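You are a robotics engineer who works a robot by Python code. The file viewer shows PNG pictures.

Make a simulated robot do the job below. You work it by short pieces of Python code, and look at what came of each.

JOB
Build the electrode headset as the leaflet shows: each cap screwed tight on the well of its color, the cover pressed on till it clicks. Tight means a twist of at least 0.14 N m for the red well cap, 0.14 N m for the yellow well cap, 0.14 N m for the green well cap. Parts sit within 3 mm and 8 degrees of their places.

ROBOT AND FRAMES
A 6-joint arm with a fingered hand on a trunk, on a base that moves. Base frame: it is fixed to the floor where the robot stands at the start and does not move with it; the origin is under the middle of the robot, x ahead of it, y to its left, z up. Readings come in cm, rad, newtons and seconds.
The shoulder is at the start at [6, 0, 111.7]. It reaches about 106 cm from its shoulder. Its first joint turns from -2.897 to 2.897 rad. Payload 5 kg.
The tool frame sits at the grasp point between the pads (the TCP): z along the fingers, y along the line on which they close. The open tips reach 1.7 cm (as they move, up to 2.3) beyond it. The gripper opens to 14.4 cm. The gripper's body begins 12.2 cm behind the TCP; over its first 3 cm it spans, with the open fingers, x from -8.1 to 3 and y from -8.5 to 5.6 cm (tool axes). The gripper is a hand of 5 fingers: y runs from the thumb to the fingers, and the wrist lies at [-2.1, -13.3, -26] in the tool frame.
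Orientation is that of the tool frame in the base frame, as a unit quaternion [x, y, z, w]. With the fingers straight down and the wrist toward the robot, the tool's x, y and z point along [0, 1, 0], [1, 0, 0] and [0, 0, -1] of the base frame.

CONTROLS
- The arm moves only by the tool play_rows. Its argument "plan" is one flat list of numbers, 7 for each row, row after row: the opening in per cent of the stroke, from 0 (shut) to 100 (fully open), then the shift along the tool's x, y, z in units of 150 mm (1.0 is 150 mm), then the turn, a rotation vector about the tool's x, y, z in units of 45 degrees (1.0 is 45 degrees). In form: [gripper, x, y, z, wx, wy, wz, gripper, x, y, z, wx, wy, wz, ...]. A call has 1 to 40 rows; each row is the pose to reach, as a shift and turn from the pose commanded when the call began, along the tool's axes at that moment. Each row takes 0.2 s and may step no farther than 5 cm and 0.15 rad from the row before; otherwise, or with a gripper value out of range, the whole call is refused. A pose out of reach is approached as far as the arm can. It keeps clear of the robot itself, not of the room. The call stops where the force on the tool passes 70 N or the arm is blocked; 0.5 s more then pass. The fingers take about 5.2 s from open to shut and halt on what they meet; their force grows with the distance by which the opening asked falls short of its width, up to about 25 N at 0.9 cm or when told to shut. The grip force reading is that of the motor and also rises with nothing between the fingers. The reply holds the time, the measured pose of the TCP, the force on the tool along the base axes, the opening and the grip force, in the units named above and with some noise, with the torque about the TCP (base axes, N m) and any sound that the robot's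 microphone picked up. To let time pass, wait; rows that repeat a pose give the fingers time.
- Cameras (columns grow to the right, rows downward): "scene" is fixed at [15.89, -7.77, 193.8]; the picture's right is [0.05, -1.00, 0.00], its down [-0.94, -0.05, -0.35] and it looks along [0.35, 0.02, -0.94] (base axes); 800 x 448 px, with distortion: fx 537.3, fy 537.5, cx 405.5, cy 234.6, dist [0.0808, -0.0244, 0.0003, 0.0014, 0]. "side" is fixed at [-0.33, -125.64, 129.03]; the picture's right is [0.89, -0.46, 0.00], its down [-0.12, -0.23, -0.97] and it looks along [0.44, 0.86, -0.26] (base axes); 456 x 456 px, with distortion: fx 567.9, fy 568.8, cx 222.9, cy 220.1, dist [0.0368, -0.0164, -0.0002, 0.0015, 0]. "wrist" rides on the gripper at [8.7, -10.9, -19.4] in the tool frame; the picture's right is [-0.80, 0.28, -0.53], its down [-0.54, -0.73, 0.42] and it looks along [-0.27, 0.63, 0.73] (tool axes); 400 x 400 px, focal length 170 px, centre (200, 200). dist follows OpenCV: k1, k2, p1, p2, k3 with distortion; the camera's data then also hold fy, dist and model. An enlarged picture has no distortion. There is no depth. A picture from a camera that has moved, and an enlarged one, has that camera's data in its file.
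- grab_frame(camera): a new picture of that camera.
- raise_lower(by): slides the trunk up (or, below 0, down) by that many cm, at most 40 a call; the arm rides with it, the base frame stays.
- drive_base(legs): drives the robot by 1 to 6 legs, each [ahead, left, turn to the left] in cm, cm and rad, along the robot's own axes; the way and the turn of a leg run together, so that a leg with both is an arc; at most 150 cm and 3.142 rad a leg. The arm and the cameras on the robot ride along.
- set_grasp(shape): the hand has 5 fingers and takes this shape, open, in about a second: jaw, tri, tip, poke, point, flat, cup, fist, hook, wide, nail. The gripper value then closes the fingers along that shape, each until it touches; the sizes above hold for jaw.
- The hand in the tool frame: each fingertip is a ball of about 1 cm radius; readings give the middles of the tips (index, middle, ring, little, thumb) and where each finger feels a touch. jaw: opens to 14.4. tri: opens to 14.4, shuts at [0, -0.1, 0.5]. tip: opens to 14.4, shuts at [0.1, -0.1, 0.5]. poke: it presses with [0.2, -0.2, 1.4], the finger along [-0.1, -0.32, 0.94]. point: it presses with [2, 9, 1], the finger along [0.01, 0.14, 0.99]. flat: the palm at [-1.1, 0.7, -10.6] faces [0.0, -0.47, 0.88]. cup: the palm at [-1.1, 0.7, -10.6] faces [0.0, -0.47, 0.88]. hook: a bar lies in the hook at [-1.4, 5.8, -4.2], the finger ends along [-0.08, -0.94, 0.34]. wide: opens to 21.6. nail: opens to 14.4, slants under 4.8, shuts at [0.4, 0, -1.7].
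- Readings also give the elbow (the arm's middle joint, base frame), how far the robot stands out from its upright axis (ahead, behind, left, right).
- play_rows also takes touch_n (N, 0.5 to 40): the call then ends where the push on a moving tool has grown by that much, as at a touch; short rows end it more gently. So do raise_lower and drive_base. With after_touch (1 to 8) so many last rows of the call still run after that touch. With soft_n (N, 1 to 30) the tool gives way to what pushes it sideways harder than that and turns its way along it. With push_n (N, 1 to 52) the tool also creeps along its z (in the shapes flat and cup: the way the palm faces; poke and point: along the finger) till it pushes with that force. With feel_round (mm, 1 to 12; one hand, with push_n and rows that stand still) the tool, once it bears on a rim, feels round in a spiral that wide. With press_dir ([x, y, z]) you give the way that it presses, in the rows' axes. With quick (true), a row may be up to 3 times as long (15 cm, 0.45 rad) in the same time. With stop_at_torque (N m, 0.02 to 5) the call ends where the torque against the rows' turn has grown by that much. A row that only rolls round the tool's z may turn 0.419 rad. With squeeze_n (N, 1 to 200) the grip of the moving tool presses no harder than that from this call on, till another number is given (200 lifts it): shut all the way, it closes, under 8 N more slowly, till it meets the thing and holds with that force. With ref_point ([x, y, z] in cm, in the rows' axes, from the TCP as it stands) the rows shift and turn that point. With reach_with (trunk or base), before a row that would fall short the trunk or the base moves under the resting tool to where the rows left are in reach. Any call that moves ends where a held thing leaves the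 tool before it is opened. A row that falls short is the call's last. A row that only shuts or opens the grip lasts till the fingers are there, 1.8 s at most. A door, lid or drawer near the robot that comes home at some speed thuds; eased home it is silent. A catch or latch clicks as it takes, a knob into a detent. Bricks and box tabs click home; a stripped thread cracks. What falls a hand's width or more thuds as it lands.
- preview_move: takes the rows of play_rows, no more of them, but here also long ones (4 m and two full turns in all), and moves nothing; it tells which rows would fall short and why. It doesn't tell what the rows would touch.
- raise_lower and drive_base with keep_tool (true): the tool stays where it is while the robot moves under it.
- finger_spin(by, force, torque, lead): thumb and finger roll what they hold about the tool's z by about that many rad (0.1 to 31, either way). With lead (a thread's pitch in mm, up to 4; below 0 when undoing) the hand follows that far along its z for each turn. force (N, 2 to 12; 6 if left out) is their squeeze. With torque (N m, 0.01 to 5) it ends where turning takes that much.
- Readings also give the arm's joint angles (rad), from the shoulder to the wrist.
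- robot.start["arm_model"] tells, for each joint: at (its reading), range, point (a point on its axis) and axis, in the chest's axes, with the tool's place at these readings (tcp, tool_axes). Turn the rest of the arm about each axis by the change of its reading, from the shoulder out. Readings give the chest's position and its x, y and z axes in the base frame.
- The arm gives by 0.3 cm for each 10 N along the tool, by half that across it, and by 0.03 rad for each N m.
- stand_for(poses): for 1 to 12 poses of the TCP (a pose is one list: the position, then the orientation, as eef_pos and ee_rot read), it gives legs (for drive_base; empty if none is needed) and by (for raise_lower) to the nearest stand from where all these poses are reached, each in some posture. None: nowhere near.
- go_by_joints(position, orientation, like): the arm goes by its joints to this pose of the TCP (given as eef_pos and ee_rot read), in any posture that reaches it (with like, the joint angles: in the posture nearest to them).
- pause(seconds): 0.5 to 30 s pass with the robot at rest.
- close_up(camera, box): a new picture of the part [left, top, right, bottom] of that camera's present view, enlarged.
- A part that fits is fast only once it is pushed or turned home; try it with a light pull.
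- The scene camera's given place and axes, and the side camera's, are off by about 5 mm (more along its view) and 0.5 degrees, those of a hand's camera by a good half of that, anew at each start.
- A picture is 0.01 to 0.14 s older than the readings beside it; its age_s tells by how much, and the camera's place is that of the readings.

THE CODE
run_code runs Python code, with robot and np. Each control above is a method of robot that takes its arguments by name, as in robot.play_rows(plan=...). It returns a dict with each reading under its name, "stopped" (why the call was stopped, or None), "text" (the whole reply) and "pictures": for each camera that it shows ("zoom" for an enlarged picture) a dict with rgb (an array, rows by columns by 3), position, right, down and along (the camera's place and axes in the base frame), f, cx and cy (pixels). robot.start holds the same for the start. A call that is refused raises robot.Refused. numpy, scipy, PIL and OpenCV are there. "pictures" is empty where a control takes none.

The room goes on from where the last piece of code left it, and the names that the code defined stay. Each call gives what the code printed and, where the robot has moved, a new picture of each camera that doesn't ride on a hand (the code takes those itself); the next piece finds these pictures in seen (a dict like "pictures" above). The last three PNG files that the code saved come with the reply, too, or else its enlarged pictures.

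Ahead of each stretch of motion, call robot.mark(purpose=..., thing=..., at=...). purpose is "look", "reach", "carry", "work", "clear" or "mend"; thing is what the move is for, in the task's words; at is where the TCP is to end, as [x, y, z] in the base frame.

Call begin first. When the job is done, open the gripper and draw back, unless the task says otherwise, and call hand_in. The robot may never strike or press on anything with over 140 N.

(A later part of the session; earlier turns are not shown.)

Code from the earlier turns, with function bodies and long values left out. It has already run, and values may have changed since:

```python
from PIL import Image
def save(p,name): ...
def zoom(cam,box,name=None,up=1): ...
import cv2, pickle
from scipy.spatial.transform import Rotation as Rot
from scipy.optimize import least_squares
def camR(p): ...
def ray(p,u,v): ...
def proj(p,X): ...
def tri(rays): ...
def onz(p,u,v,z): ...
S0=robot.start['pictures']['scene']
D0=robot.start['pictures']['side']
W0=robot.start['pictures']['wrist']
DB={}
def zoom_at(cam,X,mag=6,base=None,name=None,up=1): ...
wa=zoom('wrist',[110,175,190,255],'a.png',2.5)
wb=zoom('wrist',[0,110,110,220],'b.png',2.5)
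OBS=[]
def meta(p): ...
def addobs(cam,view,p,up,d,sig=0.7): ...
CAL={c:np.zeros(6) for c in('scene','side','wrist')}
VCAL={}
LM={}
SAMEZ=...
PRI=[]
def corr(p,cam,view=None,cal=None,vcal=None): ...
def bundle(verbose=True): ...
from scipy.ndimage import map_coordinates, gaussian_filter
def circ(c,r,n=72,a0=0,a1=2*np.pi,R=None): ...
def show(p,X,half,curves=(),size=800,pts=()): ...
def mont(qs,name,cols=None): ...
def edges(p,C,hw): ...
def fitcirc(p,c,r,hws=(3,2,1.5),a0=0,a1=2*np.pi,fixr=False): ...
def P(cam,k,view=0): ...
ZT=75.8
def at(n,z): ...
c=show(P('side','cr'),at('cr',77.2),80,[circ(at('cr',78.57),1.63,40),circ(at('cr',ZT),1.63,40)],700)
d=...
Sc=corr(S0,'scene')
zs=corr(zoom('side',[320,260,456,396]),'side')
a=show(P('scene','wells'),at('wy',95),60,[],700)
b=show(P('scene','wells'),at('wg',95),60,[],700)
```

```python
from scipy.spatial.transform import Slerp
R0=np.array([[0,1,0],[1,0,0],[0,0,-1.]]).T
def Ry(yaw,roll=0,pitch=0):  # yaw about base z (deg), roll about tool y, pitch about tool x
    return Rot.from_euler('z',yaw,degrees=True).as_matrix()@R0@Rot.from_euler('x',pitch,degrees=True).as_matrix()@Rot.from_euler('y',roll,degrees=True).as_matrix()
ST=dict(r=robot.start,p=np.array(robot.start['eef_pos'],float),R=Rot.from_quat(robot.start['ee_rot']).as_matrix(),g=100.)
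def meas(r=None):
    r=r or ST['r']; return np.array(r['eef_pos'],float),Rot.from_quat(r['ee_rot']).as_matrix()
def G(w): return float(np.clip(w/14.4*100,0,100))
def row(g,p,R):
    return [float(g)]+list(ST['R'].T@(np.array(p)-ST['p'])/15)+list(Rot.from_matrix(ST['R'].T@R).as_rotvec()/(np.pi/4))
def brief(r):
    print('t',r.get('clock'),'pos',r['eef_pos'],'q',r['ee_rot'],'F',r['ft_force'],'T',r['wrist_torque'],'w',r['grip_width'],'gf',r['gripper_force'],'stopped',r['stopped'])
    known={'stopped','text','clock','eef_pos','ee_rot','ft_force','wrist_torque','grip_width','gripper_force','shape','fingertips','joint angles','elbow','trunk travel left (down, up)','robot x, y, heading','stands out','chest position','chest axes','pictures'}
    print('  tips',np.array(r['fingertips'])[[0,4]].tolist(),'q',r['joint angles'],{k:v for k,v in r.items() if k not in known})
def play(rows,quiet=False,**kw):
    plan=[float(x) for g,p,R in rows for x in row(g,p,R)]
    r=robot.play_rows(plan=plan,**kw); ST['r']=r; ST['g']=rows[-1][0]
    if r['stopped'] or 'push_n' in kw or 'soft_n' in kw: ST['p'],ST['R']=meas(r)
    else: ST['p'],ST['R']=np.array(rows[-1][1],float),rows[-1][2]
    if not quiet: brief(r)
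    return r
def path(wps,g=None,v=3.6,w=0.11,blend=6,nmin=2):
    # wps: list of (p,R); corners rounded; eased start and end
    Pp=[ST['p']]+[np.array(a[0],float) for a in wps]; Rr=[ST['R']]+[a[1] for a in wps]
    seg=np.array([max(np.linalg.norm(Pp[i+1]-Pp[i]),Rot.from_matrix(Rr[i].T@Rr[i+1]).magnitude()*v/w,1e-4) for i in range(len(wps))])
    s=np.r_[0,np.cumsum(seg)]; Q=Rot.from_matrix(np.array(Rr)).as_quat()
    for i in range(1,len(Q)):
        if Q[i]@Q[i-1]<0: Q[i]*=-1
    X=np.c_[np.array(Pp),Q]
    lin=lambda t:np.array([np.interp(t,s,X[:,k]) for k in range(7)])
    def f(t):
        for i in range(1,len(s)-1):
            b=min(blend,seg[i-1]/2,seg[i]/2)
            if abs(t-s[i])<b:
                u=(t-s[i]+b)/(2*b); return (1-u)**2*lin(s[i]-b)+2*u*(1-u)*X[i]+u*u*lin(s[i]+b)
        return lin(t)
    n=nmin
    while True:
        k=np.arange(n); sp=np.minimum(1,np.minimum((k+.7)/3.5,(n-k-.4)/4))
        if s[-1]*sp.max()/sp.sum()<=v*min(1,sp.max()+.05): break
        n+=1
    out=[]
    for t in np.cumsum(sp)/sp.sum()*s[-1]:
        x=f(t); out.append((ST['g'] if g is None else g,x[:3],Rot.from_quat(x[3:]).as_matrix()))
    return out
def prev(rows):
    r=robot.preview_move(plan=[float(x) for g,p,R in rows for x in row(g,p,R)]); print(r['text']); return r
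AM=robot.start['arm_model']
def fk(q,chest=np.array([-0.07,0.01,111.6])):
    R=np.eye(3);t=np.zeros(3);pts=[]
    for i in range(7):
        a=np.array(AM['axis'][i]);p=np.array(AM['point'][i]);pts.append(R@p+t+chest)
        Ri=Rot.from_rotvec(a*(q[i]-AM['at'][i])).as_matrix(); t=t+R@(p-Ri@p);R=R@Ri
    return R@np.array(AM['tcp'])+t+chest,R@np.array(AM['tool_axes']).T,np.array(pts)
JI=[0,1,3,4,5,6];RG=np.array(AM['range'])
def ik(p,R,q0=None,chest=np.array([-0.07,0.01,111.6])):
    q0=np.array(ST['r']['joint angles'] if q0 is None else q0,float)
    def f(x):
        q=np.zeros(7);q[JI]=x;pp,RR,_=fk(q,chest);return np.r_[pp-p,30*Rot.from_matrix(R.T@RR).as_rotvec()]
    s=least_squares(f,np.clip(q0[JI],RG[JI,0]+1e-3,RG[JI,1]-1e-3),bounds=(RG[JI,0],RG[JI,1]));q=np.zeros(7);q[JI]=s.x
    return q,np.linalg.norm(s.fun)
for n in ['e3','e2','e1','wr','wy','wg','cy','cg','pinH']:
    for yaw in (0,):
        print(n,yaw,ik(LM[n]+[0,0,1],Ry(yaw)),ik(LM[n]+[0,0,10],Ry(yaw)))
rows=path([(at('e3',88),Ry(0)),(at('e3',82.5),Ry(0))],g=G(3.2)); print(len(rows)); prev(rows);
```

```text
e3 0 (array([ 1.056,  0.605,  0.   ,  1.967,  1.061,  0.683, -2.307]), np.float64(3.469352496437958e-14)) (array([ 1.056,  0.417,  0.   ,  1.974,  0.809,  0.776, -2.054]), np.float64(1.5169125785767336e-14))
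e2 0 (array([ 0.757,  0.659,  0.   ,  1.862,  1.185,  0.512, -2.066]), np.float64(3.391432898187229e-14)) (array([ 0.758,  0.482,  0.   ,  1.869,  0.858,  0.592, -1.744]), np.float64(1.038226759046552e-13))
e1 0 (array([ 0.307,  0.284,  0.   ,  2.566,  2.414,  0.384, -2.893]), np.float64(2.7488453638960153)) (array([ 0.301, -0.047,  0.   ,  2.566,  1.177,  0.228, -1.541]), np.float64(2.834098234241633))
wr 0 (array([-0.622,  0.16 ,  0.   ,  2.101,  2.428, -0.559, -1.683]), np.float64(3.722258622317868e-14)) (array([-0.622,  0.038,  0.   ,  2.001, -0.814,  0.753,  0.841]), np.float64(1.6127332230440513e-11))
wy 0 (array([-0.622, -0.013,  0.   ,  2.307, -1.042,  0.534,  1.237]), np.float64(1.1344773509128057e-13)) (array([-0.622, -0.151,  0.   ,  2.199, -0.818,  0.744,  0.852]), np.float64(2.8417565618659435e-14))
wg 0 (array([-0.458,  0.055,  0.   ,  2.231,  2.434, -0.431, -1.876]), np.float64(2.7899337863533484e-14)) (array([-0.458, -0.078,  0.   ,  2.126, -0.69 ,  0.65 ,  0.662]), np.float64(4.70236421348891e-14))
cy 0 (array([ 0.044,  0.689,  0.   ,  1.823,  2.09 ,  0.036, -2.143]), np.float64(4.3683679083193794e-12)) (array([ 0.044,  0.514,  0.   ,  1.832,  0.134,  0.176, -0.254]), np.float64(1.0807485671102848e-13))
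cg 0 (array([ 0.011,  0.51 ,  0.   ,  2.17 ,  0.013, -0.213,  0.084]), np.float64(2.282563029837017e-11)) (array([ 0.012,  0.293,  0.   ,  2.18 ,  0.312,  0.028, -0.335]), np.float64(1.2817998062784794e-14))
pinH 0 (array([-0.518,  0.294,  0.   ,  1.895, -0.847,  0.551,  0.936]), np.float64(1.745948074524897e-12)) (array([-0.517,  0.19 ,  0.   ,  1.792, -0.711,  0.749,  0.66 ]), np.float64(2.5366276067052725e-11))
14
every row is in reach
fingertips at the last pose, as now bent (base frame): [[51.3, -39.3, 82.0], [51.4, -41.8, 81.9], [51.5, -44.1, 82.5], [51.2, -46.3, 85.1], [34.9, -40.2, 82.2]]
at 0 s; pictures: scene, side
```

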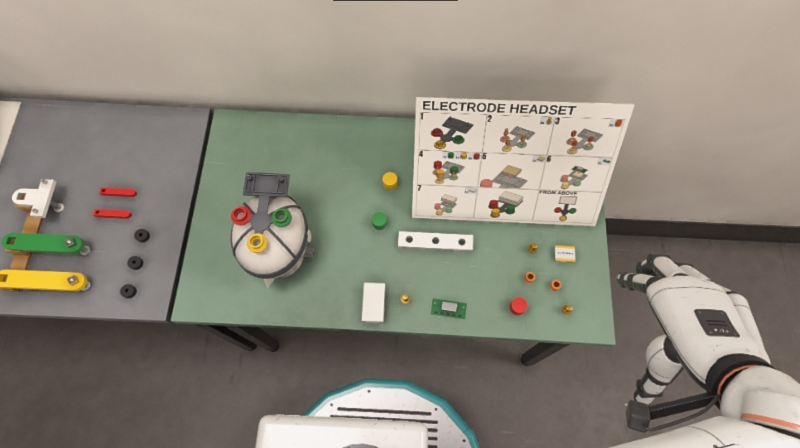

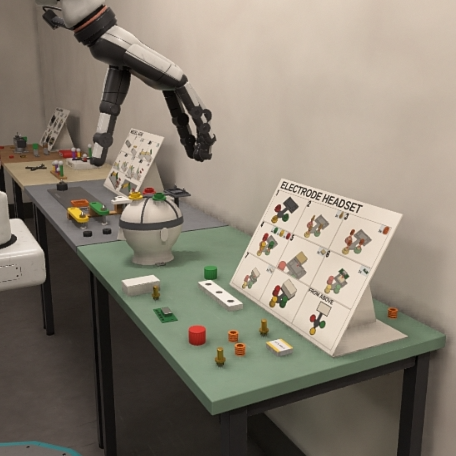

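```python
for dz in (-20,-26,-32):
    ch=np.array([-0.07,0.01,111.6+dz]);print('dz',dz)
    for n,yaw in [('e3',0),('e2',0),('e1',0),('cr',0),('wr',0),('wy',0),('wg',0),('cy',0),('cg',0),('pinH',0),('shLL',0),('covLL',90),('covLL',-90)]:
        a=ik(LM[n]+[0,0,0],Ry(yaw),[0,0,0,2,0,1,0],ch);b=ik(LM[n]+[0,0,10],Ry(yaw),[0,0,0,2,0,1,0],ch)
        print('  ',n,yaw,a[0][JI].round(2),round(a[1],1),b[0][JI].round(2),round(b[1],1))
Wc=corr(W0,'wrist',0)
print('tripod foot',onz(Wc,480/2.5,768/2.5,0),'leg foot',onz(Wc,307/2.5,683/2.5,0),'box',onz(Wc,618/2.5,840/2.5,0),onz(Wc,595/2.5,990/2.5,0))
o,d=ray(zs,403/2.4,190/2.4);print('strut top',o+d*(-39.5-o[1])/d[1])
Image.new('RGB',(8,8)).save('a.png')
```

```text
dz -20
   e3 0 [ 1.06  0.25  1.92  0.57  0.94 -1.84] 0.0 [ 1.06  0.15  1.79  0.37  1.14 -1.7 ] 0.0
   e2 0 [ 0.76  0.33  1.81  0.56  0.75 -1.49] 0.0 [ 0.76  0.23  1.68  0.35  0.96 -1.34] 0.0
   e1 0 [ 0.3  -0.38  2.57  0.38  0.45 -0.81] 0.6 [ 0.3  -0.53  2.42  0.1   0.76 -0.67] 0.0
   cr 0 [ 0.93  0.04  2.19  0.66  0.79 -1.77] 0.0 [ 0.93 -0.09  2.06  0.41  1.01 -1.57] 0.0
   wr 0 [-0.62 -0.03  1.83 -0.75  1.    0.58] 0.0 [-0.62 -0.04  1.59 -0.76  1.27  0.37] 0.0
   wy 0 [-0.62 -0.23  2.02 -0.75  1.    0.58] 0.0 [-0.62 -0.23  1.78 -0.76  1.27  0.37] 0.0
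   wg 0 [-0.46 -0.15  1.95 -0.63  0.92  0.41] 0.0 [-0.46 -0.15  1.71 -0.64  1.19  0.22] 0.0
   cy 0 [ 0.04  0.36  1.78 -0.03  0.42 -0.21] 0.0 [ 0.04  0.26  1.66 -0.12  0.67 -0.25] 0.0
   cg 0 [ 0.01  0.1   2.12 -0.05  0.31 -0.12] 0.0 [ 0.01 -0.02  1.99 -0.14  0.61 -0.18] 0.0
   pinH 0 [-0.52  0.13  1.61 -0.67  1.    0.43] 0.0 [-0.52  0.15  1.36 -0.7   1.28  0.24] 0.0
   shLL 0 [ 0.7  -0.23  2.52  0.76  0.59 -1.59] 0.0 [ 0.7  -0.4   2.38  0.39  0.85 -1.3 ] 0.0
   covLL 90 [ 0.39 -0.03  2.28  0.2   1.48 -2.7 ] 0.0 [ 0.39 -0.17  2.14  0.05  1.76 -2.66] 0.0
   covLL -90 [-0.39 -0.16  2.41 -1.05  1.48  1.85] 0.0 [-0.39 -0.3   2.26 -1.15  1.78  1.56] 0.0
dz -26
   e3 0 [ 1.06  0.18  1.85  0.45  1.06 -1.75] 0.0 [ 1.06  0.11  1.68  0.28  1.28 -1.64] 0.0
   e2 0 [ 0.76  0.26  1.74  0.42  0.87 -1.39] 0.0 [ 0.76  0.2   1.58  0.24  1.1  -1.28] 0.0
   e1 0 [ 0.3  -0.49  2.5   0.19  0.63 -0.7 ] 0.0 [ 0.3  -0.56  2.29 -0.    0.94 -0.66] 0.0
   cr 0 [ 0.93 -0.04  2.12  0.5   0.92 -1.64] 0.0 [ 0.93 -0.13  1.95  0.3   1.16 -1.5 ] 0.0
   wr 0 [-0.62 -0.04  1.69 -0.75  1.16  0.45] 0.0 [-0.62 -0.    1.4  -0.8   1.44  0.25] 0.0
   wy 0 [-0.62 -0.23  1.88 -0.75  1.16  0.45] 0.0 [-0.62 -0.2   1.6  -0.8   1.44  0.25] 0.0
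   wg 0 [-0.46 -0.16  1.81 -0.63  1.08  0.29] 0.0 [-0.46 -0.12  1.53 -0.68  1.37  0.11] 0.0
   cy 0 [ 0.04  0.29  1.71 -0.09  0.57 -0.23] 0.0 [ 0.04  0.23  1.55 -0.18  0.84 -0.28] 0.0
   cg 0 [ 0.01  0.02  2.05 -0.11  0.49 -0.15] 0.0 [ 0.01 -0.06  1.89 -0.19  0.78 -0.22] 0.0
   pinH 0 [-0.52  0.13  1.47 -0.68  1.16  0.32] 0.0 [-0.52  0.19  1.15 -0.74  1.47  0.11] 0.0
   shLL 0 [ 0.7  -0.35  2.45  0.51  0.75 -1.38] 0.0 [ 0.7  -0.44  2.26  0.26  1.02 -1.22] 0.0
   covLL 90 [ 0.39 -0.12  2.21  0.11  1.65 -2.67] 0.0 [ 0.39 -0.21  2.03 -0.04  1.94 -2.66] 0.0
   covLL -90 [-0.39 -0.26  2.33 -1.1   1.66  1.67] 0.0 [-0.39 -0.34  2.15 -1.23  1.96  1.38] 0.0
dz -32
   e3 0 [ 1.06  0.13  1.76  0.34  1.19 -1.68] 0.0 [ 1.06  0.1   1.55  0.19  1.43 -1.6 ] 0.0
   e2 0 [ 0.76  0.22  1.65  0.31  1.01 -1.32] 0.0 [ 0.76  0.19  1.44  0.14  1.25 -1.25] 0.0
   e1 0 [ 0.3  -0.55  2.38  0.06  0.82 -0.67] 0.0 [ 0.3  -0.56  2.14 -0.08  1.11 -0.67] 0.0
   cr 0 [ 0.93 -0.1   2.03  0.37  1.06 -1.55] 0.0 [ 0.93 -0.14  1.82  0.2   1.31 -1.46] 0.0
   wr 0 [-0.62 -0.03  1.53 -0.77  1.32  0.33] 0.0 [-0.62  0.06  1.17 -0.86  1.64  0.11] 0.0
   wy 0 [-0.62 -0.22  1.72 -0.77  1.33  0.33] 0.0 [-0.62 -0.14  1.39 -0.85  1.62  0.12] 0.0
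   wg 0 [-0.46 -0.15  1.65 -0.65  1.25  0.18] 0.0 [-0.46 -0.06  1.31 -0.74  1.56 -0.01] 0.0
   cy 0 [ 0.04  0.25  1.62 -0.14  0.73 -0.26] 0.0 [ 0.04  0.22  1.41 -0.23  1.01 -0.33] 0.0
   cg 0 [ 0.01 -0.04  1.96 -0.16  0.66 -0.19] 0.0 [ 0.01 -0.07  1.76 -0.24  0.95 -0.27] 0.0
   pinH 0 [-0.52  0.16  1.29 -0.71  1.34  0.2 ] 0.0 [-0.52  0.29  0.86 -0.82  1.7  -0.05] 0.0
   shLL 0 [ 0.7  -0.42  2.34  0.34  0.91 -1.27] 0.0 [ 0.7  -0.46  2.13  0.15  1.18 -1.18] 0.0
   covLL 90 [ 0.39 -0.18  2.11  0.02  1.82 -2.66] 0.0 [ 0.39 -0.22  1.9  -0.13  2.12 -2.68] 0.0
   covLL -90 [-0.39 -0.32  2.23 -1.17  1.84  1.5 ] 0.0 [-0.39 -0.35  2.01 -1.34  2.15  1.2 ] 0.0
tripod foot [  40.311 -106.168    0.   ] leg foot [ 41.537 -46.694   0.   ] box [  37.933 -166.211    0.   ] [   1.491 -162.449    0.   ]
strut top [ 79.039 -39.5    85.298]
at 0 s; pictures: a.png
```

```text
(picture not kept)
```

```python
robot.mark(purpose='reach',thing='electrode',at=[43.25,-40.25,78.7])
r=robot.set_grasp(shape='tip'); print(r['text'])
r=robot.raise_lower(by=-28); ST['r']=r; print(r['text']); ST['p'],ST['R']=meas(r)
rows=path([(at('e3',86),Ry(0)),(at('e3',82.5),Ry(0))],g=G(3.0),v=1.3); print(len(rows))
r=play(rows); print(r['text']); print(r['pictures'].keys())
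def wz(X,mag=6):
    return zoom_at('wrist',np.array(X,float),mag)
w=robot.grab_frame(camera='wrist')['pictures']['wrist']
a=wz(at('e3',80),4); b=zoom_at('side',at('e3',84),3)
mont([cv2.resize(x['rgb'],(700,700),interpolation=cv2.INTER_CUBIC) for x in (w,a,b)],'a.png')
```

```text
clock: 0.9
eef_pos: [31.29, -39.14, 116.05]
ee_rot: [0.708, 0.706, 0.0, 0.001]
ft_force: [-0.1, -0.7, -0.2]
wrist_torque: [-0.03, -0.04, -0.01]
grip_width: 13.99
gripper_force: 0.0
shape: tip
fingertips: [[0.1, 7.65, 0.64], [-1.36, -0.49, -6.02], [-3.73, -1.02, -7.61], [-5.22, -1.3, -7.9], [0.02, -8.33, 0.35]]
joint angles: [1.288, -0.054, 0.0, 1.845, 0.243, 1.452, -1.895]
elbow: [6.46, -1.89, 147.24]
trunk travel left (down, up): [-52.6, 6.4]
robot x, y, heading: [-0.26, -0.21, 0.002]
stands out: [40.2, 31.9, 31.9, 48.0]
chest position: [-0.07, 0.01, 111.6]
chest axes: [[1.0, 0.0, 0.0], [0.0, 1.0, 0.0005], [0.0, -0.0005, 1.0]]
clock: 4.8
eef_pos: [31.16, -39.07, 87.94]
ee_rot: [0.707, 0.707, 0.001, 0.0]
ft_force: [-0.9, -0.3, 0.0]
wrist_torque: [0.04, 0.0, 0.03]
grip_width: 13.99
gripper_force: 0.1
shape: tip
fingertips: [[0.1, 7.65, 0.64], [-1.3, -0.47, -6.65], [-3.55, -1.12, -7.85], [-5.24, -1.14, -8.76], [0.02, -8.33, 0.35]]
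joint angles: [1.29, -0.054, 0.0, 1.845, 0.243, 1.454, -1.897]
elbow: [6.64, -1.95, 119.38]
trunk travel left (down, up): [-24.6, 34.4]
robot x, y, heading: [-0.26, -0.21, 0.002]
stands out: [40.2, 31.9, 31.9, 48.0]
chest position: [0.0, -0.02, 83.71]
chest axes: [[1.0, 0.0, 0.0], [0.0, 1.0, 0.0006], [0.0, -0.0006, 1.0]]
16
t 9.1 pos [43.45, -40.32, 82.43] q [0.707, 0.707, 0.001, 0.0] F [-0.6, 0.2, 0.4] T [0.01, -0.02, -0.02] w 3.12 gf 0.1 stopped None
  tips [[0.29, 2.37, 0.58], [-0.05, -2.65, 0.39]] q [1.054, 0.136, 0.0, 1.766, 0.351, 1.171, -1.679] {"joints allow a turn about the tool's z of": [3.491, -1.222]}
clock: 9.1
eef_pos: [43.45, -40.32, 82.43]
ee_rot: [0.707, 0.707, 0.001, 0.0]
ft_force: [-0.6, 0.2, 0.4]
wrist_torque: [0.01, -0.02, -0.02]
grip_width: 3.12
gripper_force: 0.1
shape: tip
fingertips: [[0.29, 2.37, 0.58], [-1.45, -0.54, -6.65], [-3.54, -1.04, -7.81], [-5.23, -1.17, -8.82], [-0.05, -2.65, 0.39]]
joint angles: [1.054, 0.136, 0.0, 1.766, 0.351, 1.171, -1.679]
elbow: [10.5, -7.78, 118.37]
joints allow a turn about the tool's z of: [3.491, -1.222]
trunk travel left (down, up): [-24.6, 34.4]
robot x, y, heading: [-0.26, -0.21, 0.002]
stands out: [49.6, 31.9, 31.9, 49.2]
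chest position: [0.03, -0.03, 83.72]
chest axes: [[1.0, 0.0, -0.0003], [0.0, 1.0, 0.0007], [0.0003, -0.0007, 1.0]]
dict_keys([])
at 9 s; pictures: scene, side
```

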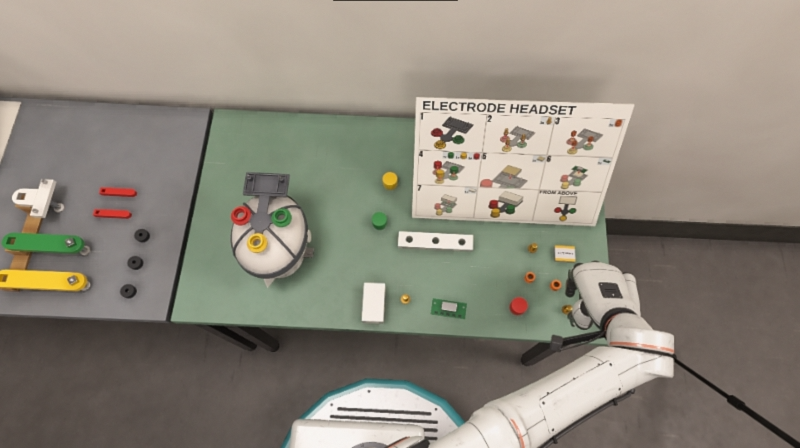

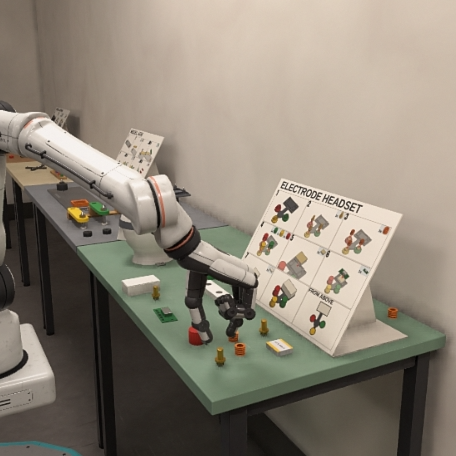

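View /workdir/runs/start0/a.png

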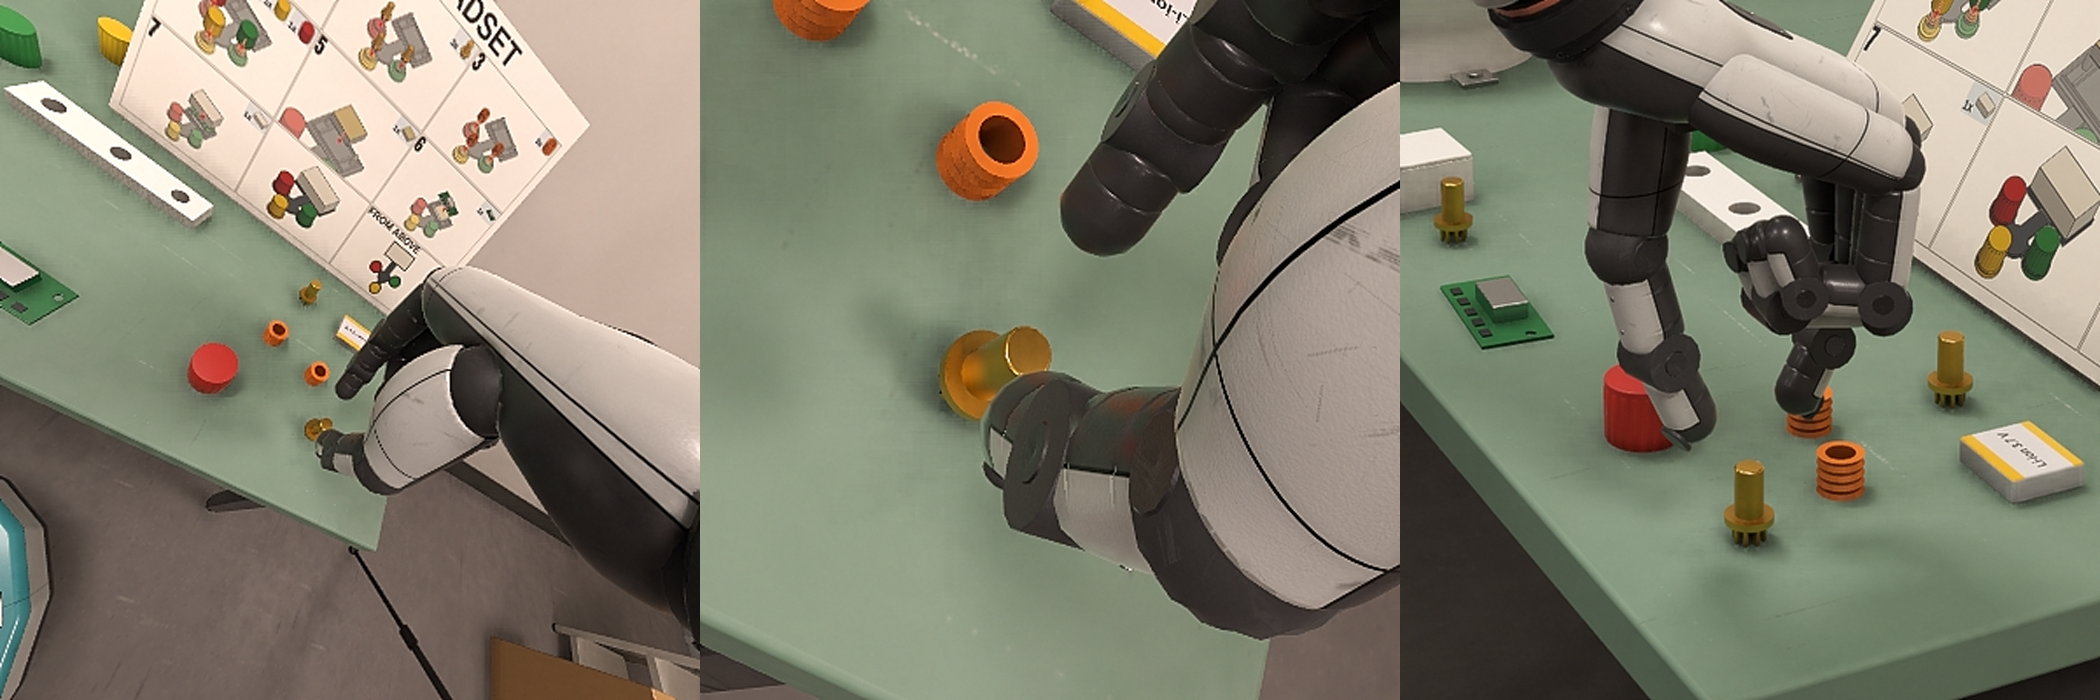

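```python
import time
for i in range(4):
    p=robot.grab_frame(camera='wrist')['pictures']['wrist']; print(p['position'],p['right'].tolist(),p['age_s'])
RAD=dict(s1=1.025,s2=1.025,s3=1.025,cr=1.705,cg=1.705,cy=1.705,rh1=.85,rh2=.85,rh3=.85,wr=1.072,wg=1.072,wy=1.072,e1=.57,e2=.57,e3=.57,holeH=.3,holeL=.3)
for n in ('rh1','rh2','rh3'): print(fitcirc(P('scene','rack'),LM[n],.85))
for n in ('holeH','holeL'): print(fitcirc(P('scene','pcb'),LM[n],.3))
def tips(r=None,pose=None):
    r=r or ST['r']; p,R=pose or meas(r); T=np.array(r['fingertips']); return p+R@T[0],p+R@T[4]
def ball(p,c,r=1.,n=40):
    d=c-p['position'];d/=np.linalg.norm(d);a=np.cross(d,[0.3,.2,1]);a/=np.linalg.norm(a);return circ(c,r,n,R=np.array([a,np.cross(d,a),d]).T)
qs=[]
for n in ('s1','s2','cr','e2','e3','rh3','rh2','holeL'):
    z=wz(LM[n]);DB[('wrist',1,n)]=z;p=corr(z,'wrist')
    qs.append(show(p,LM[n],120,[circ(LM[n],RAD[n],40)]+[ball(p,t) for t in tips()],480))
mont(qs,'a.png',4)
z=zoom_at('side',at('e3',81));DB[('side',1,'tip')]=z;p=corr(z,'side')
z=wz(at('e3',82));DB[('wrist',1,'tip')]=z;p2=corr(z,'wrist')
mont([show(p,at('e3',81),130,[ball(p,t) for t in tips()],900),show(p2,at('e3',82),190,[ball(p2,t) for t in tips()],900)],'b.png')
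```

```text
[ 32.48 -31.35 101.83] [0.283, -0.7975, 0.5328] 0.108
[ 32.48 -31.35 101.83] [0.283, -0.7975, 0.5328] 0.108
[ 32.48 -31.35 101.83] [0.283, -0.7975, 0.5328] 0.108
[ 32.48 -31.35 101.83] [0.283, -0.7975, 0.5328] 0.108
(array([57.593, -5.423, 77.198]), np.float64(0.8465876192923691), np.float64(0.007273027001050871), np.float64(1.0))
(array([ 57.581, -11.431,  77.198]), np.float64(0.8472921389208741), np.float64(0.009969837307511532), np.float64(1.0))
(array([ 57.572, -17.438,  77.198]), np.float64(0.8476413918082926), np.float64(0.011905264343634037), np.float64(1.0))
(array([ 43.346, -11.768,  75.983]), np.float64(0.23427059305602918), np.float64(0.037569404887021596), np.float64(0.7222222222222222))
(array([ 42.721, -18.142,  76.025]), np.float64(0.2337827613933645), np.float64(0.02340042962393478), np.float64(0.8666666666666667))
at 9 s; pictures: a.png, b.png
```

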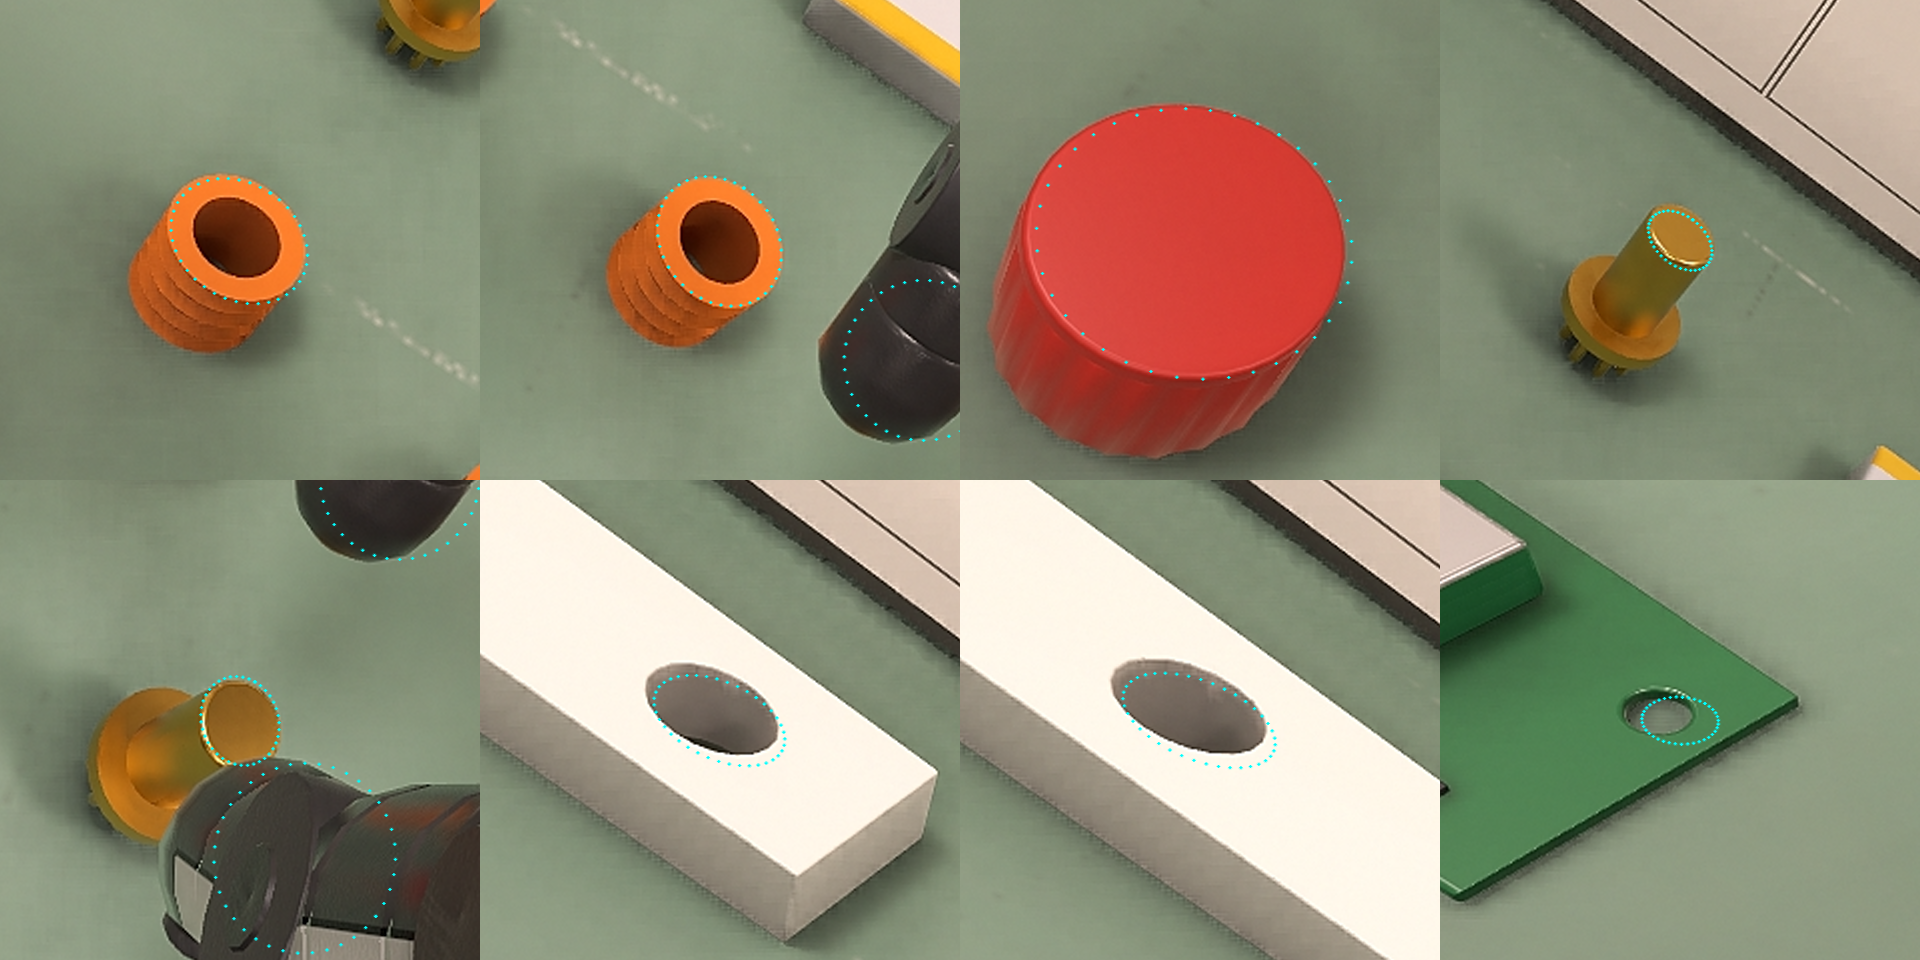

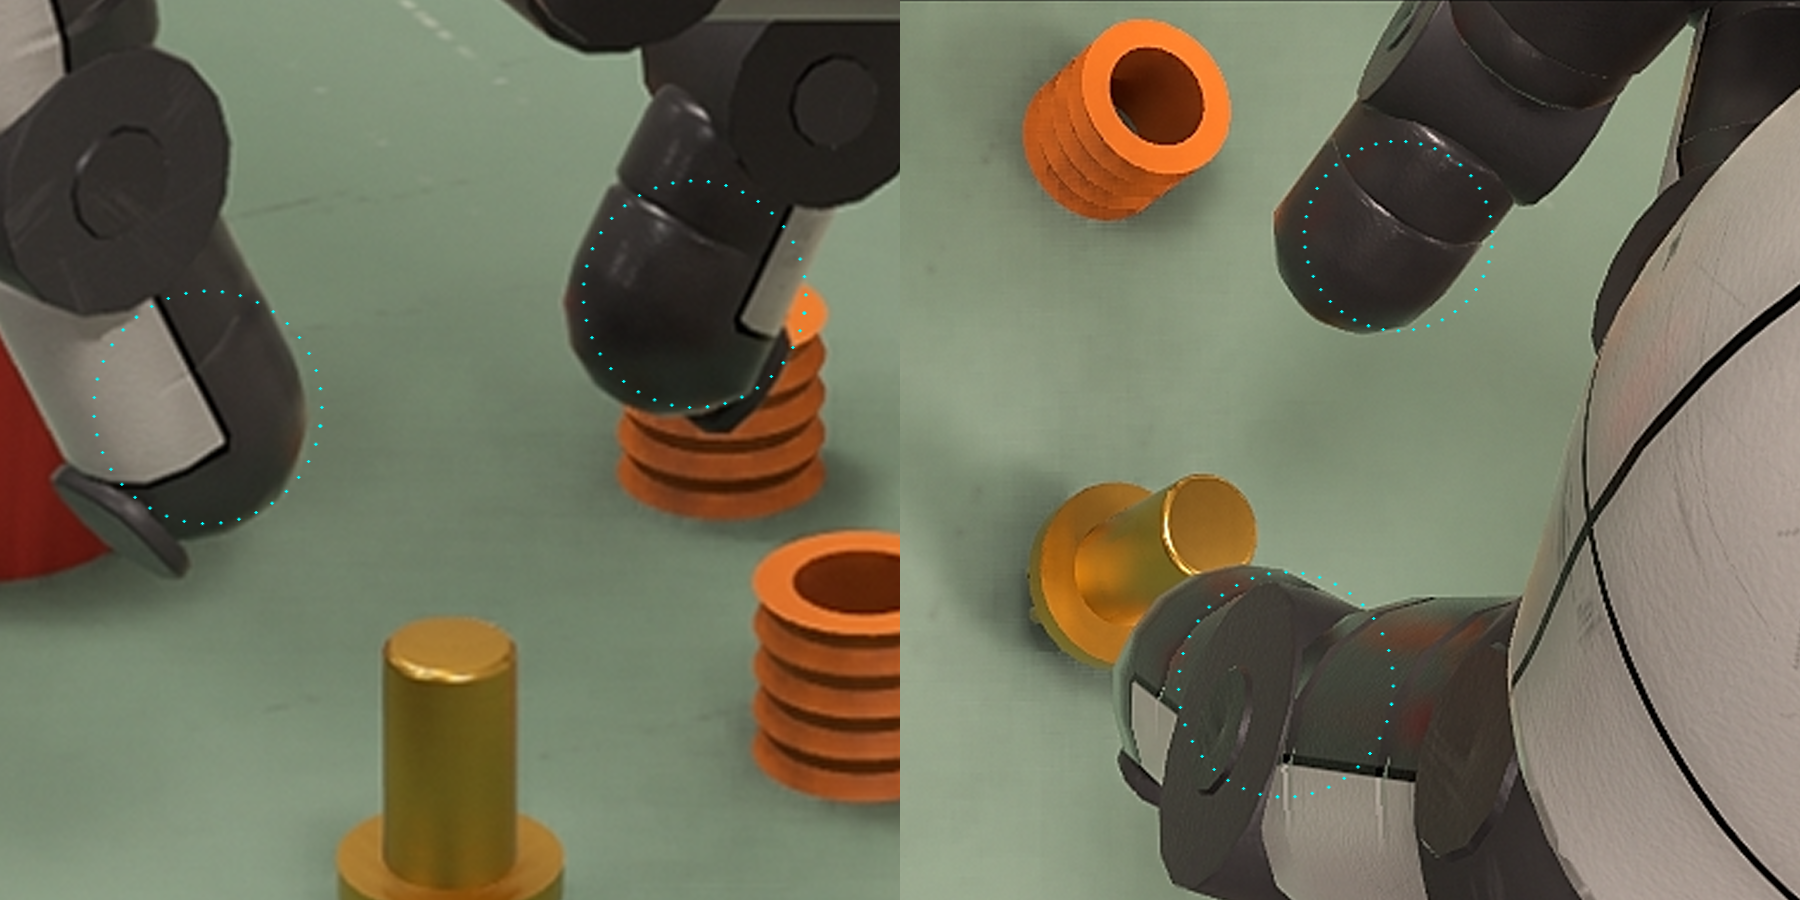

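```python
RAD.update(s1=.648,s2=.648,s3=.648,rh1=.847,rh2=.847,rh3=.847)
def obscirc(cam,view,z,n,hws=(8,4,2,1.5),sig=.35,pr=True):
    p=corr(z,cam,view); c,r,e,ok=fitcirc(p,LM[n],RAD[n],hws)
    if pr: print(cam,n,c-LM[n],round(r,3),round(e,2),round(ok,2))
    if abs(r-RAD[n])<.05 and ok>.7 and e<.5:
        OBS[:]=[o for o in OBS if not(o['cam']==cam and o['view']==view and o['n']==n)]
        OBS.append(dict(cam=cam,view=view,p=meta(z),n=n,uv=proj(p,c)[0],sig=sig))
for k,n in [('wells','wr'),('wells','wy'),('wells','wg'),('s1','s1'),('s2','s2'),('cr','cr'),('cy','cy'),('cg','cg'),('e2','e2'),('e3','e3'),('rack','rh1'),('rack','rh2'),('rack','rh3')]:
    obscirc('scene',0,DB[('scene',0,k)],n,(3,2,1.5),pr=False)
    if n not in('cy','e2','e3'): obscirc('side',0,DB[('side',0,k)],n,(2,1.5))
for n in ('s1','s2','cr','rh3','rh2'): obscirc('wrist',1,DB[('wrist',1,n)],n,sig=.5)
def click(cam,view,z,q,d,sig=.8):
    # q: shown crop of corr(z); d: name->(u,v) in crop
    s=q['f']/z['f']
    for n,(u,v) in d.items():
        OBS.append(dict(cam=cam,view=view,p=meta(z),n=n,uv=np.array([(u-q['cx'])/s+z['cx'],(v-q['cy'])/s+z['cy']]),sig=sig))
click('wrist',1,DB[('wrist',1,'e2')],qs[3],dict(e2=(1681-1440,235)))
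click('wrist',1,DB[('wrist',1,'e3')],qs[4],dict(e3=(242,724-480)))
click('wrist',1,DB[('wrist',1,'rh3')],qs[5],dict(rackHL=(937-480,771-480),rackLL=(795-480,876-480)))
click('wrist',1,DB[('wrist',1,'holeL')],qs[7],dict(pcbHL=(1799-1440,696-480),pcbLL=(1461-1440,893-480)))
bundle(['e1','e2','e3','s1','s2','wr','wy','wg','pcbLL','rh1'])
def fitball(ps,c,r,dirn,hws=(14,6,3,2),fixr=False):
    # dirn: direction of finger end (base); uses the half of the outline toward it
    x=np.r_[c,r]
    for hw in hws:
        E=[]
        for p in ps:
            C=ball(p,x[:3],x[3],100);e,nrm,ok=edges(p,C,hw)
            im=p['rgb'].astype(float).max(2); cen=proj(p,x[:3])[0]; out=(e-cen)/np.linalg.norm(e-cen,axis=1)[:,None]
            vi=map_coordinates(im,(e-3*out)[:,::-1].T,order=1);vo=map_coordinates(im,(e+3*out)[:,::-1].T,order=1)
            ok&=((C-x[:3])@dirn>0.05)&(vi<105)&(vo>vi+25); E.append((e,nrm,ok))
        f=lambda x:np.concatenate([((proj(p,ball(p,x[:3],x[3],100))-e)*nrm).sum(1)[ok] for p,(e,nrm,ok) in zip(ps,E)]+[[(x[3]-r)*(1e3 if fixr else 10)],(x[:3]-c)*.5])
        x=least_squares(f,x,loss='cauchy',f_scale=max(.5,hw/4)).x
    print('ball',x,[int(k[2].sum()) for k in E],np.median(abs(f(x))))
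    return x[:3],x[3]
DB[('scene',1,'tip')]=zoom_at('scene',at('e3',82))
ps=[P(c,'tip',1) for c in('side','wrist','scene')]
ti,tt=tips(); 
bi,ri=fitball(ps,ti+[-.1,.2,-.1],1.0,np.array([-.8,0,-.6]));bt,rt=fitball(ps,tt+[-.1,.4,-.1],1.08,np.array([.9,0.2,-.3]))
print(ti,tt)
mont([show(p,at('e3',82),h,[ball(p,bi,ri),ball(p,bt,rt)],660) for p,h in zip(ps,(130,190,130))],'a.png')
```

```text
side wr [0.066 0.256 0.   ] 1.064 0.03 1.0
side wy [0.075 0.245 0.   ] 1.061 0.07 0.81
side wg [0.16  0.234 0.   ] 1.062 0.06 1.0
side s1 [-0.009 -0.04   0.   ] 0.648 0.03 1.0
side s2 [-0.03  -0.052  0.   ] 0.648 0.02 1.0
side cr [0.006 0.017 0.   ] 1.71 0.2 0.97
side cg [0.018 0.012 0.   ] 1.723 0.23 0.99
side rh1 [-0.009 -0.028  0.   ] 0.845 0.24 1.0
side rh2 [-0.012 -0.041  0.   ] 0.843 0.03 1.0
side rh3 [-0.013 -0.026  0.   ] 0.846 0.05 1.0
wrist s1 [0.02  0.062 0.   ] 0.658 0.01 1.0
wrist s2 [-0.026 -0.006  0.   ] 0.657 0.03 1.0
wrist cr [-0.023  0.098  0.   ] 1.716 0.28 0.98
wrist rh3 [0.103 0.188 0.   ] 0.861 0.0 1.0
wrist rh2 [0.11 0.23 0.  ] 0.86 0.02 1.0
rms px 0.292238156643458 bad []
scene [-0.126 -0.057  1.285] [-0.238 -0.332  0.191] sd [0.265 0.225 0.289]
side [ 0.184 -0.166  0.721] [ 0.075 -0.174  0.059] sd [0.264 0.223 0.277]
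wrist [ 0.059  0.131 -0.244] [-0.14   0.055 -0.009] sd [0.178 0.181 0.248]
e1 [43.515 -5.444 79.451] [0.235 0.205 0.232]
e2 [ 56.592 -33.343  79.45 ] [0.22  0.208 0.232]
e3 [ 43.06  -40.161  79.451] [0.212 0.199 0.232]
pcbLL [ 39.971 -18.567  76.399] [0.225 0.199 0.233]
rh1 [57.3   -5.586 77.597] [0.243 0.216 0.234]
s1 [ 49.846 -32.58   77.91 ] [0.217 0.203 0.232]
s2 [ 48.357 -38.12   77.91 ] [0.215 0.203 0.232]
wg [54.389 19.279 96.111] [0.266 0.223 0.229]
wr [54.398 27.211 96.114] [0.278 0.235 0.229]
wy [48.938 23.268 96.113] [0.268 0.225 0.229]
ball [ 45.553 -39.686  81.988   0.979] [37, 48, 47] 0.4472231760187158
ball [ 40.478 -39.96   82.237   1.128] [38, 36, 28] 0.42297580695852044
[ 45.821 -40.029  81.854] [ 40.801 -40.369  82.036]
at 9 s; pictures: a.png
```

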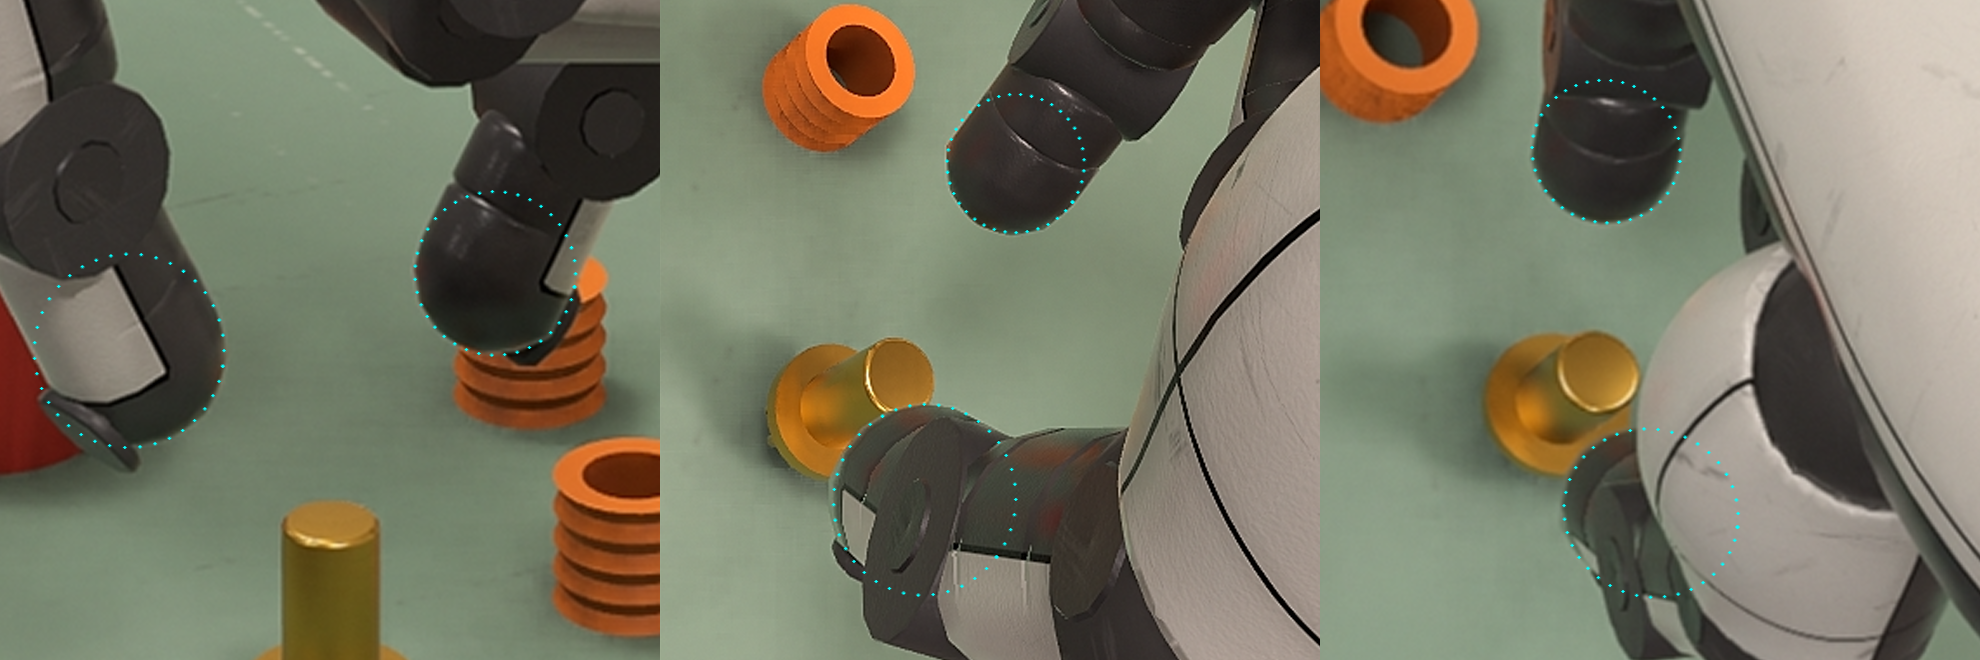

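```python
PM=np.array([0.12,-0.1,0.5])   # pinch middle in tool frame
def shifted(d,R=None):
    R=ST['R'] if R is None else R
    return ST['p']+ST['R']@PM+np.array(d)-R@PM,R
def gapmid(bi,ri,bt,rt):
    u=(bi-bt)/np.linalg.norm(bi-bt); return ((bi-u*ri)+(bt+u*rt))/2
d=LM['e3']+[0,0,-.5]-gapmid(bi,ri,bt,rt); print(d)
LOG=[]
def logpose():
    p=robot.grab_frame(camera='wrist')['pictures']['wrist']; LOG.append((ST['p'].copy(),ST['R'].copy(),meas(),meta(p),ST['r']['joint angles'])); return p
logpose()
r=play(path([shifted(d,ST['R']@Rot.from_euler('x',-3.7,degrees=True).as_matrix())],g=G(2.1),v=1.0))
logpose()
VID=[1]
def snap(X,key='tip',cams=('side','wrist','scene'),lms=()):
    VID[0]+=1;v=VID[0]
    wb=robot.grab_frame(camera='wrist')['pictures']['wrist']
    for c in cams: DB[(c,v,key)]=zoom_at(c,np.array(X,float),6,wb if c=='wrist' else None)
    for n in lms:
        z=zoom_at('wrist',LM[n],6,wb)
        if z is not None: DB[('wrist',v,n)]=z; obscirc('wrist',v,z,n,(10,5,2,1.5),sig=.5)
    return v
v=snap(LM['e3'],lms=('s1','s2','cr','rh3','rh2','rh1'))
bundle(['e3'])
ps=[P(c,'tip',v) for c in('side','wrist','scene')]
ti,tt=tips(); off=np.array([-.3,.37,.17])
bi,ri=fitball(ps,ti+off,.98,np.array([-.8,0,-.6]),fixr=True);bt,rt=fitball(ps,tt+off,1.12,np.array([.9,0.2,-.3]),fixr=True)
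print(bi-ti,bt-tt,'err',LM['e3']+[0,0,-.5]-gapmid(bi,ri,bt,rt))
mont([show(p,LM['e3'],h,[ball(p,bi,ri),ball(p,bt,rt),circ(LM['e3'],.57,20)],660) for p,h in zip(ps,(110,150,110))],'a.png')
```

```text
[-0.03  -0.341 -3.158]
t 11.0 pos [43.36, -40.52, 79.36] q [0.706, 0.707, 0.023, 0.021] F [0.2, 0.4, -0.2] T [0.03, -0.01, 0.0] w 2.61 gf 0.0 stopped None
  tips [[0.88, 1.96, 0.57], [0.04, -2.16, 0.44]] q [1.087, 0.152, 0.0, 1.847, 0.494, 1.101, -1.803] {"joints allow a turn about the tool's z of": [0.698, -1.222]}
wrist s1 [ 0.06  -0.159  0.   ] 0.645 0.04 1.0
wrist s2 [ 0.074 -0.141  0.   ] 0.645 0.01 1.0
wrist cr [ 0.08  -0.169  0.   ] 1.685 0.24 0.98
wrist rh3 [ 0.008 -0.208  0.   ] 0.841 0.23 1.0
wrist rh2 [-0.002 -0.237  0.   ] 0.841 0.22 1.0
wrist rh1 [-0.011 -0.277  0.   ] 0.84 0.24 1.0
rms px 0.28827547290462296 bad []
scene [-0.117 -0.116  1.155] [-0.206 -0.31   0.228] sd [0.263 0.222 0.286]
side [ 0.19  -0.232  0.559] [ 0.071 -0.123  0.043] sd [0.263 0.22  0.272]
wrist [ 0.077  0.091 -0.311] [-0.122  0.129  0.039] sd [0.179 0.174 0.25 ]
e3 [ 43.137 -40.235  79.494] [0.209 0.196 0.227]
ball [ 45.047 -39.335  79.252   0.98 ] [34, 48, 48] 0.24493983263318192
ball [ 40.789 -40.307  79.186   1.12 ] [38, 24, 30] 0.33411928430465687
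[-0.303  0.301  0.336] [-0.442  0.175  0.399] err [ 0.15  -0.429 -0.226]
at 11 s; pictures: scene, side, a.png
```

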